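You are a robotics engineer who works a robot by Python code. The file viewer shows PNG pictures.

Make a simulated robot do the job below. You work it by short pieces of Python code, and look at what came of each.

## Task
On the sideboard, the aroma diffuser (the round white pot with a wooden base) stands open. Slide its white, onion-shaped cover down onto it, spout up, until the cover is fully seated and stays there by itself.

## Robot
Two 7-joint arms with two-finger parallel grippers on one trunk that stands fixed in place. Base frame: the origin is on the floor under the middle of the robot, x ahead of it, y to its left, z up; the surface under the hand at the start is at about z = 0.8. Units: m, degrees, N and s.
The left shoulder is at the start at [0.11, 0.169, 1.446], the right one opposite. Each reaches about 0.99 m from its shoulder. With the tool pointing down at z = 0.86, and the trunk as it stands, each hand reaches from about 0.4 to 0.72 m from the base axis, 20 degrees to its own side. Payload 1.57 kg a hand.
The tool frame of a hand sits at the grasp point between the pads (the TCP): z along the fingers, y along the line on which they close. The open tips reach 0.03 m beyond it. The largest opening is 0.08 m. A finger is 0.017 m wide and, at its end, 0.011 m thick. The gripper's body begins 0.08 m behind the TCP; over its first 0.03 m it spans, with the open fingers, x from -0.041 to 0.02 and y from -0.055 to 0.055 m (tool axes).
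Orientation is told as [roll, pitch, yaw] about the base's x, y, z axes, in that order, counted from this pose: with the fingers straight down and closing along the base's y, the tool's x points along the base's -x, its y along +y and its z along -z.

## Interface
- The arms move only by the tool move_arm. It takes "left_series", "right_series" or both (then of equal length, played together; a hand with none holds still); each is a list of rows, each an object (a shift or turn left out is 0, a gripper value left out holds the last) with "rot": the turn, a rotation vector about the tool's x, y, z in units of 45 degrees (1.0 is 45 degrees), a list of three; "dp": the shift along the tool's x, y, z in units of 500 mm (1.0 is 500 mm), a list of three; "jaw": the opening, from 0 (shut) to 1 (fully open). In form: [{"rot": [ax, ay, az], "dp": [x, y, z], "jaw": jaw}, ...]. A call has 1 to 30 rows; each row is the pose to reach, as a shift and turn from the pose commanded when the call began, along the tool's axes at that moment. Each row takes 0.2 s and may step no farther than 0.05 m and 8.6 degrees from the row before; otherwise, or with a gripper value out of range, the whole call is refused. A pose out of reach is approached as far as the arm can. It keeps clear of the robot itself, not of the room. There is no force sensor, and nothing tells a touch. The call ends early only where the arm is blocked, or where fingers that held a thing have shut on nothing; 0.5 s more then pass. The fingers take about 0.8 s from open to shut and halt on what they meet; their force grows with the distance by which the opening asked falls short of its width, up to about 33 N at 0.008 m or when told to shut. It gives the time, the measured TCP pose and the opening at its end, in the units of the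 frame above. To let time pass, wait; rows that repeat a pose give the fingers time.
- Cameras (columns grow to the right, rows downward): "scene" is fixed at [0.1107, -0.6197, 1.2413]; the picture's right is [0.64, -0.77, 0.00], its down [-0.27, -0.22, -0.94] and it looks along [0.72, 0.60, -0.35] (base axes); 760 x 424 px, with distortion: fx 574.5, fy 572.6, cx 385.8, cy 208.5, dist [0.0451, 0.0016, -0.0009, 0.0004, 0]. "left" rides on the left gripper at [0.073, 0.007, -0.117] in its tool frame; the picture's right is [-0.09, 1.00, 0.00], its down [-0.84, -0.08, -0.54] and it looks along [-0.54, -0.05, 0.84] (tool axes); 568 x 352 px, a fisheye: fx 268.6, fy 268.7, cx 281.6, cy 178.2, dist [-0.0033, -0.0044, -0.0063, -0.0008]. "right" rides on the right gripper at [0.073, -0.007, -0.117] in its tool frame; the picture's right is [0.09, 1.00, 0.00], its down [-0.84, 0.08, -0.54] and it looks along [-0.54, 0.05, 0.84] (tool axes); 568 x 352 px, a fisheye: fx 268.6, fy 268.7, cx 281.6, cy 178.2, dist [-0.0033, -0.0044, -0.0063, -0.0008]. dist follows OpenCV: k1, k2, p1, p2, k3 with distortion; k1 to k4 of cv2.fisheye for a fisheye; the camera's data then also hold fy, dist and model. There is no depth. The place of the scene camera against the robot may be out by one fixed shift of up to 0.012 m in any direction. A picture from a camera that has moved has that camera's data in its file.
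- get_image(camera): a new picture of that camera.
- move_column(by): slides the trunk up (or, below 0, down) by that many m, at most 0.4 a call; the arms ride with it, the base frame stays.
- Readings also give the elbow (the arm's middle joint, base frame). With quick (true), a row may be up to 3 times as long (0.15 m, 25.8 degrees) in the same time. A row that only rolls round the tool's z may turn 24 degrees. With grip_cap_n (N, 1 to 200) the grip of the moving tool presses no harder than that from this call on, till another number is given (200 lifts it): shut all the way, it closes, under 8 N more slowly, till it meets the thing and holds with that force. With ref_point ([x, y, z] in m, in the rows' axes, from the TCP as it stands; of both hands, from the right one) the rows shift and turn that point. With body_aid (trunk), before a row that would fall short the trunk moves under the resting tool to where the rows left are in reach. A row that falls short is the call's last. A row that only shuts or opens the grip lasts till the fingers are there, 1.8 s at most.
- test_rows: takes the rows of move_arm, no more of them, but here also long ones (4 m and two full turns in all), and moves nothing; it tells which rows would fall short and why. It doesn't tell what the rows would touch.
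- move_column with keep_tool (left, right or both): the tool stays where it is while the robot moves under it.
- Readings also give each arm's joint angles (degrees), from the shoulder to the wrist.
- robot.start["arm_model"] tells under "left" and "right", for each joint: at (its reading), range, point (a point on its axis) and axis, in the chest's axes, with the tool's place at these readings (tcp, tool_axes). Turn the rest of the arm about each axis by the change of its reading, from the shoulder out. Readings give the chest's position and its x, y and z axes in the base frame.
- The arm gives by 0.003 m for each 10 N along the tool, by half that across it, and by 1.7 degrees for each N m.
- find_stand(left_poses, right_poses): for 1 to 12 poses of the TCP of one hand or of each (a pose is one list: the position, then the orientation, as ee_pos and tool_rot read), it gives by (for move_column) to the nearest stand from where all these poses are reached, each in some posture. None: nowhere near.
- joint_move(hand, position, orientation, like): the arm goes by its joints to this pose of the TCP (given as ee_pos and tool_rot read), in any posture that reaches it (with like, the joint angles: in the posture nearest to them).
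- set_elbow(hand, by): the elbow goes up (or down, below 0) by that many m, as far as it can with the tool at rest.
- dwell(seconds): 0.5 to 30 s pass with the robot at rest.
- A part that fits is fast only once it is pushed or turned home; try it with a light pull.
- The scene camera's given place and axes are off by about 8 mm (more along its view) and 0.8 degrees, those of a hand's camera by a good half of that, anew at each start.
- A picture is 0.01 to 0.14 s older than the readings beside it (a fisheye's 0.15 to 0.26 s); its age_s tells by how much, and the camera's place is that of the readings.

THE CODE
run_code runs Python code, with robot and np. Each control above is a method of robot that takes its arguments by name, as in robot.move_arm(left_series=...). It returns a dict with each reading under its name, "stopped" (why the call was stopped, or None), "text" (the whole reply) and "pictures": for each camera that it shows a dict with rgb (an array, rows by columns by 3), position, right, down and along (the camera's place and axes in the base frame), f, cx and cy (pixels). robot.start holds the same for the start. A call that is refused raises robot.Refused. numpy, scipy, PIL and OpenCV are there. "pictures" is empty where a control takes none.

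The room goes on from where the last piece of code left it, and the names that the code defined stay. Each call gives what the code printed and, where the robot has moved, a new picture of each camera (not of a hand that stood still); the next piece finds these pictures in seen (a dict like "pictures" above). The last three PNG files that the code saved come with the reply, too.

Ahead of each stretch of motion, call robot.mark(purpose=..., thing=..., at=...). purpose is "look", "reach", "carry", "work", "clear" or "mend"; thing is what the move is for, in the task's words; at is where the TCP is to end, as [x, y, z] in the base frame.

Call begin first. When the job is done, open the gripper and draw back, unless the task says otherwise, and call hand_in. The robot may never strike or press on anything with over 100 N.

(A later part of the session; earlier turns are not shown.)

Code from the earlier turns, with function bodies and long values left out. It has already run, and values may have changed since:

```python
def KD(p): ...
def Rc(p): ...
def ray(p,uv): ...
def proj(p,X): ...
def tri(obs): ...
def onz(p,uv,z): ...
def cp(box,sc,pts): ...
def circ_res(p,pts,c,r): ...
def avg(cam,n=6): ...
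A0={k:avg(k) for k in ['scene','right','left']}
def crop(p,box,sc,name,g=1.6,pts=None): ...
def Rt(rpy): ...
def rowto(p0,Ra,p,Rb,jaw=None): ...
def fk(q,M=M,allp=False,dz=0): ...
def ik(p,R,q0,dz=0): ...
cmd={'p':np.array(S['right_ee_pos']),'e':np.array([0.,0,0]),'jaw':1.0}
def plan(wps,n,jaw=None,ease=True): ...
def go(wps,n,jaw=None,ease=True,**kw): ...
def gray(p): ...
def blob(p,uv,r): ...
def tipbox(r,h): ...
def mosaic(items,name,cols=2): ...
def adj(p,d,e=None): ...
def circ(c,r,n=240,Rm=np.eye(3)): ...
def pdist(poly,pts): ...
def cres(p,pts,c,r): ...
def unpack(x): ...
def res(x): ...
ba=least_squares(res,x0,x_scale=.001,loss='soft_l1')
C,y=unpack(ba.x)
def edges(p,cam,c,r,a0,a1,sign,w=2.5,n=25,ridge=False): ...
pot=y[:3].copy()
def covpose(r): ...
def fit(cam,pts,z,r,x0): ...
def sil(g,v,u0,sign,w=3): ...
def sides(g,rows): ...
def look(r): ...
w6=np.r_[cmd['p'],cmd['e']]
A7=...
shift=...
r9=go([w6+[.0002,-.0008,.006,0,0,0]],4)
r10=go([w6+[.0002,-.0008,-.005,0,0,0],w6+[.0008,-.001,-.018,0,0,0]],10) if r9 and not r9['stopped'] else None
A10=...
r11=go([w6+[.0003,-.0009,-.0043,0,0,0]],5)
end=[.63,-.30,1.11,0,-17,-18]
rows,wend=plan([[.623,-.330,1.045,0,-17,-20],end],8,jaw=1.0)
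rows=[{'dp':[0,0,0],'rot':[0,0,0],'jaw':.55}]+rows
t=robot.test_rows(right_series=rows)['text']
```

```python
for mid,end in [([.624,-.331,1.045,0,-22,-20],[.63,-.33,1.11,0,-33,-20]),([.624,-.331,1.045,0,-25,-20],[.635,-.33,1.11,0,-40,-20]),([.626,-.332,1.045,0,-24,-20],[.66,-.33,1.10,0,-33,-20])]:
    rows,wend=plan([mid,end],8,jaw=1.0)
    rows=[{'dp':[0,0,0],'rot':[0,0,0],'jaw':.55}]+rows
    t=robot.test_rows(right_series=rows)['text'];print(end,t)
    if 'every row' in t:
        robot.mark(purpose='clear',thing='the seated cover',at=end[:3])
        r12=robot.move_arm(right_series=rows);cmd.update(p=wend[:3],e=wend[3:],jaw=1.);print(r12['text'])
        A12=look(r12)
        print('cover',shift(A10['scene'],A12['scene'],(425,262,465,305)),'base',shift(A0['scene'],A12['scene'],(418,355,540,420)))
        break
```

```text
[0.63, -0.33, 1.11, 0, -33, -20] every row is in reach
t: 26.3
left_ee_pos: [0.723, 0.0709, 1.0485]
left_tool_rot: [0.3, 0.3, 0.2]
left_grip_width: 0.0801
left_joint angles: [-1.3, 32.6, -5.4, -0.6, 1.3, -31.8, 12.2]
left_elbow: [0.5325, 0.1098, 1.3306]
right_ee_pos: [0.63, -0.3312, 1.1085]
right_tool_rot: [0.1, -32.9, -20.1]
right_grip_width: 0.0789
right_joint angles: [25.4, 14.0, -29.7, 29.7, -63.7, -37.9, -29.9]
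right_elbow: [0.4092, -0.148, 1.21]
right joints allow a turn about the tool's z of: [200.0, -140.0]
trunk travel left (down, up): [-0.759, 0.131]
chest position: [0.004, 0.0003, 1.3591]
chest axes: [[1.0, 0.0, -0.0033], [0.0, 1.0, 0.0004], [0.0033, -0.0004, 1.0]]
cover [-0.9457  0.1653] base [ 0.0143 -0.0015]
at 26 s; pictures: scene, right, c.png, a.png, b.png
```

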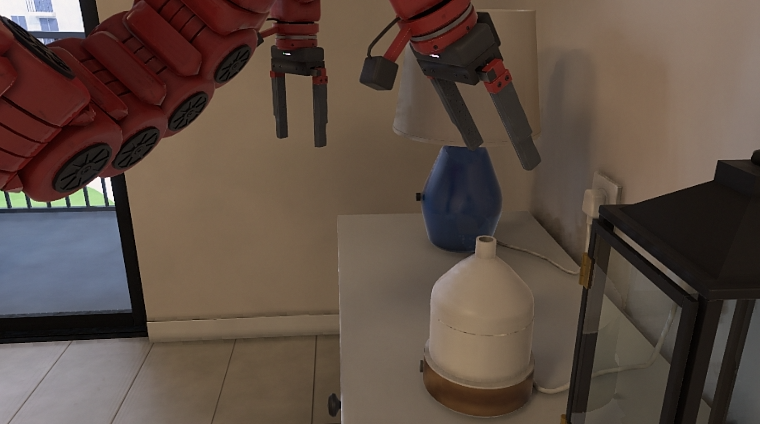

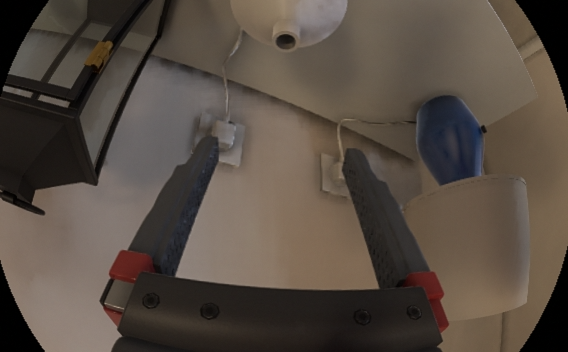

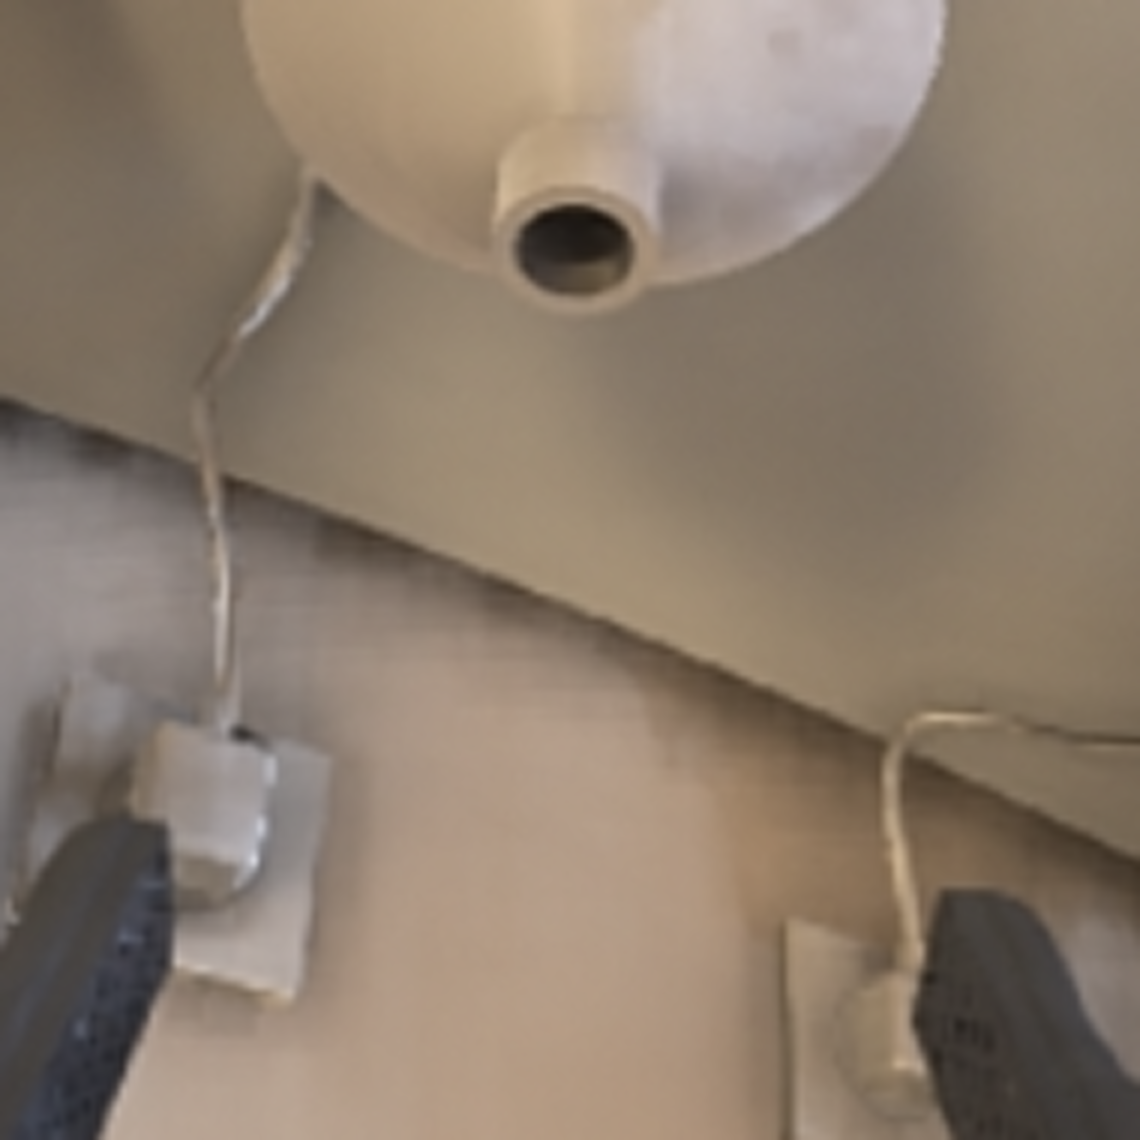

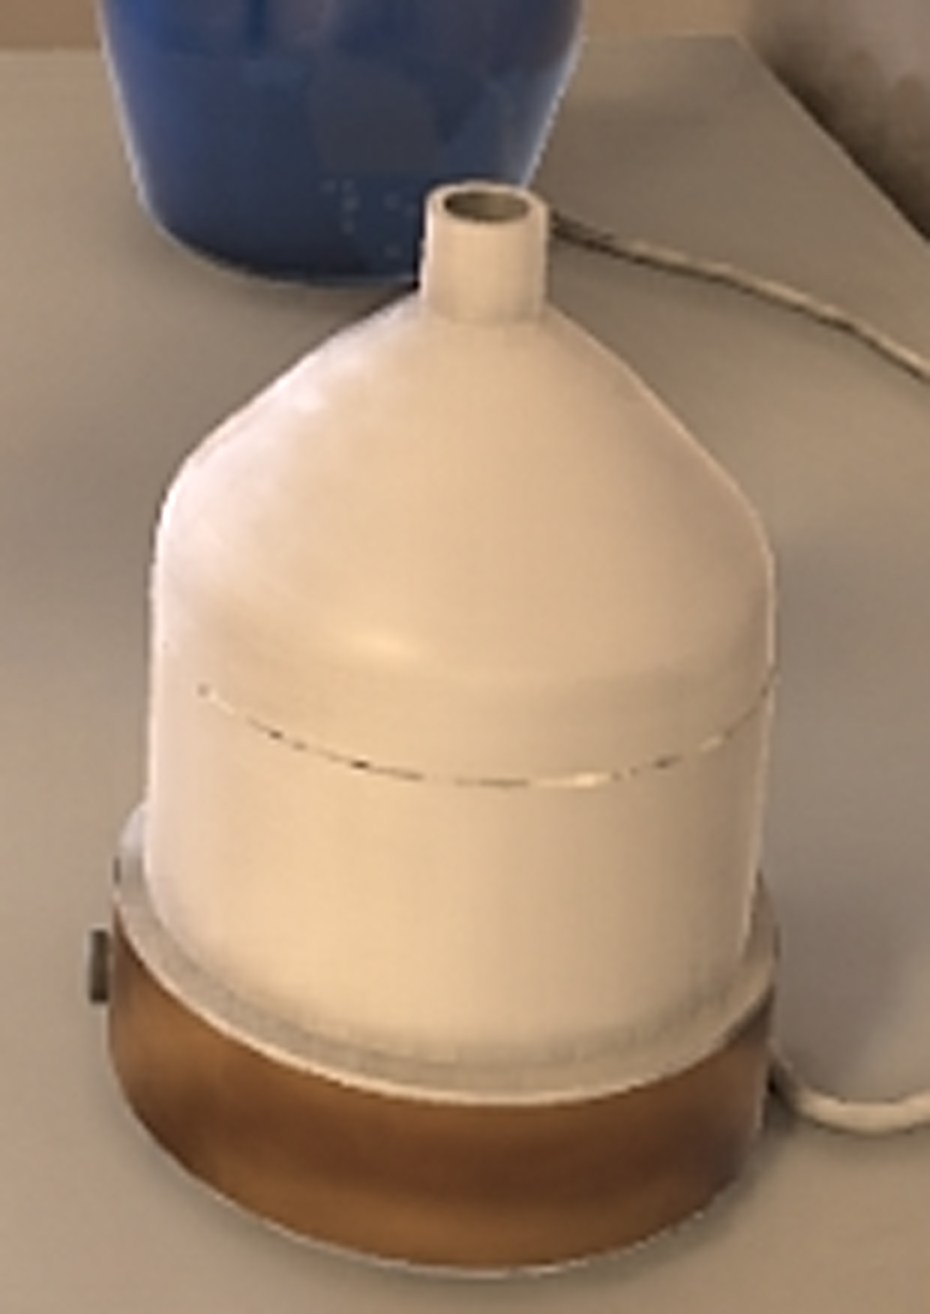

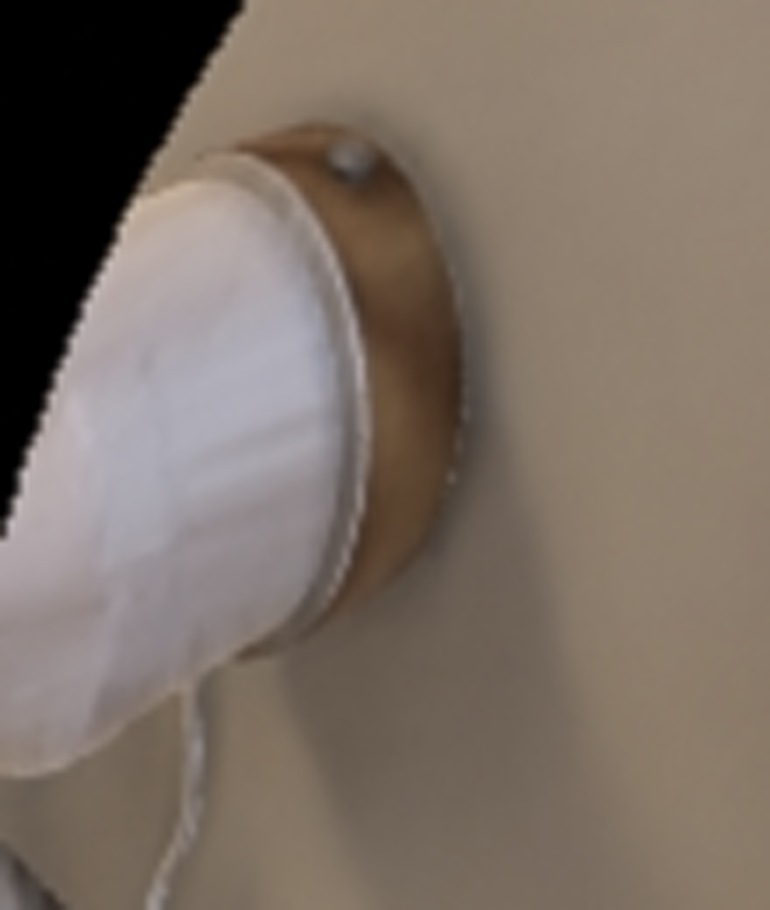

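```python
c12=adj(A12['right'],ba.x[6:12])
X,e=tri([(C['s'],cp((405,205),6,(487,206))),(c12,cp((190,0),6,(575,248)))])
print(X,e,'expected',pot+[0,0,y[6]-y[23]])
F=avg('scene')
for n,b in [('lamp',(415,180,505,232)),('lantern',(570,170,755,400)),('pot',(418,355,540,420))]: print(n,shift(A0['scene'],F,b))
print('cover since release',shift(A12['scene'],F,(425,230,540,340)))
```

```text
[ 0.6294 -0.3328  0.991 ] [array([ 1. , -0.6]), array([ 0.7, -1.3])] expected [ 0.6286 -0.3326  0.99  ]
lamp [-0.1156 -0.0394]
lantern [-0.0013  0.0343]
pot [ 0.0115 -0.0024]
cover since release [ 0.0026 -0.0027]
at 26 s; pictures: none, as the robot has not moved
```

Request:
hand_in()

```text
Handed in.
```

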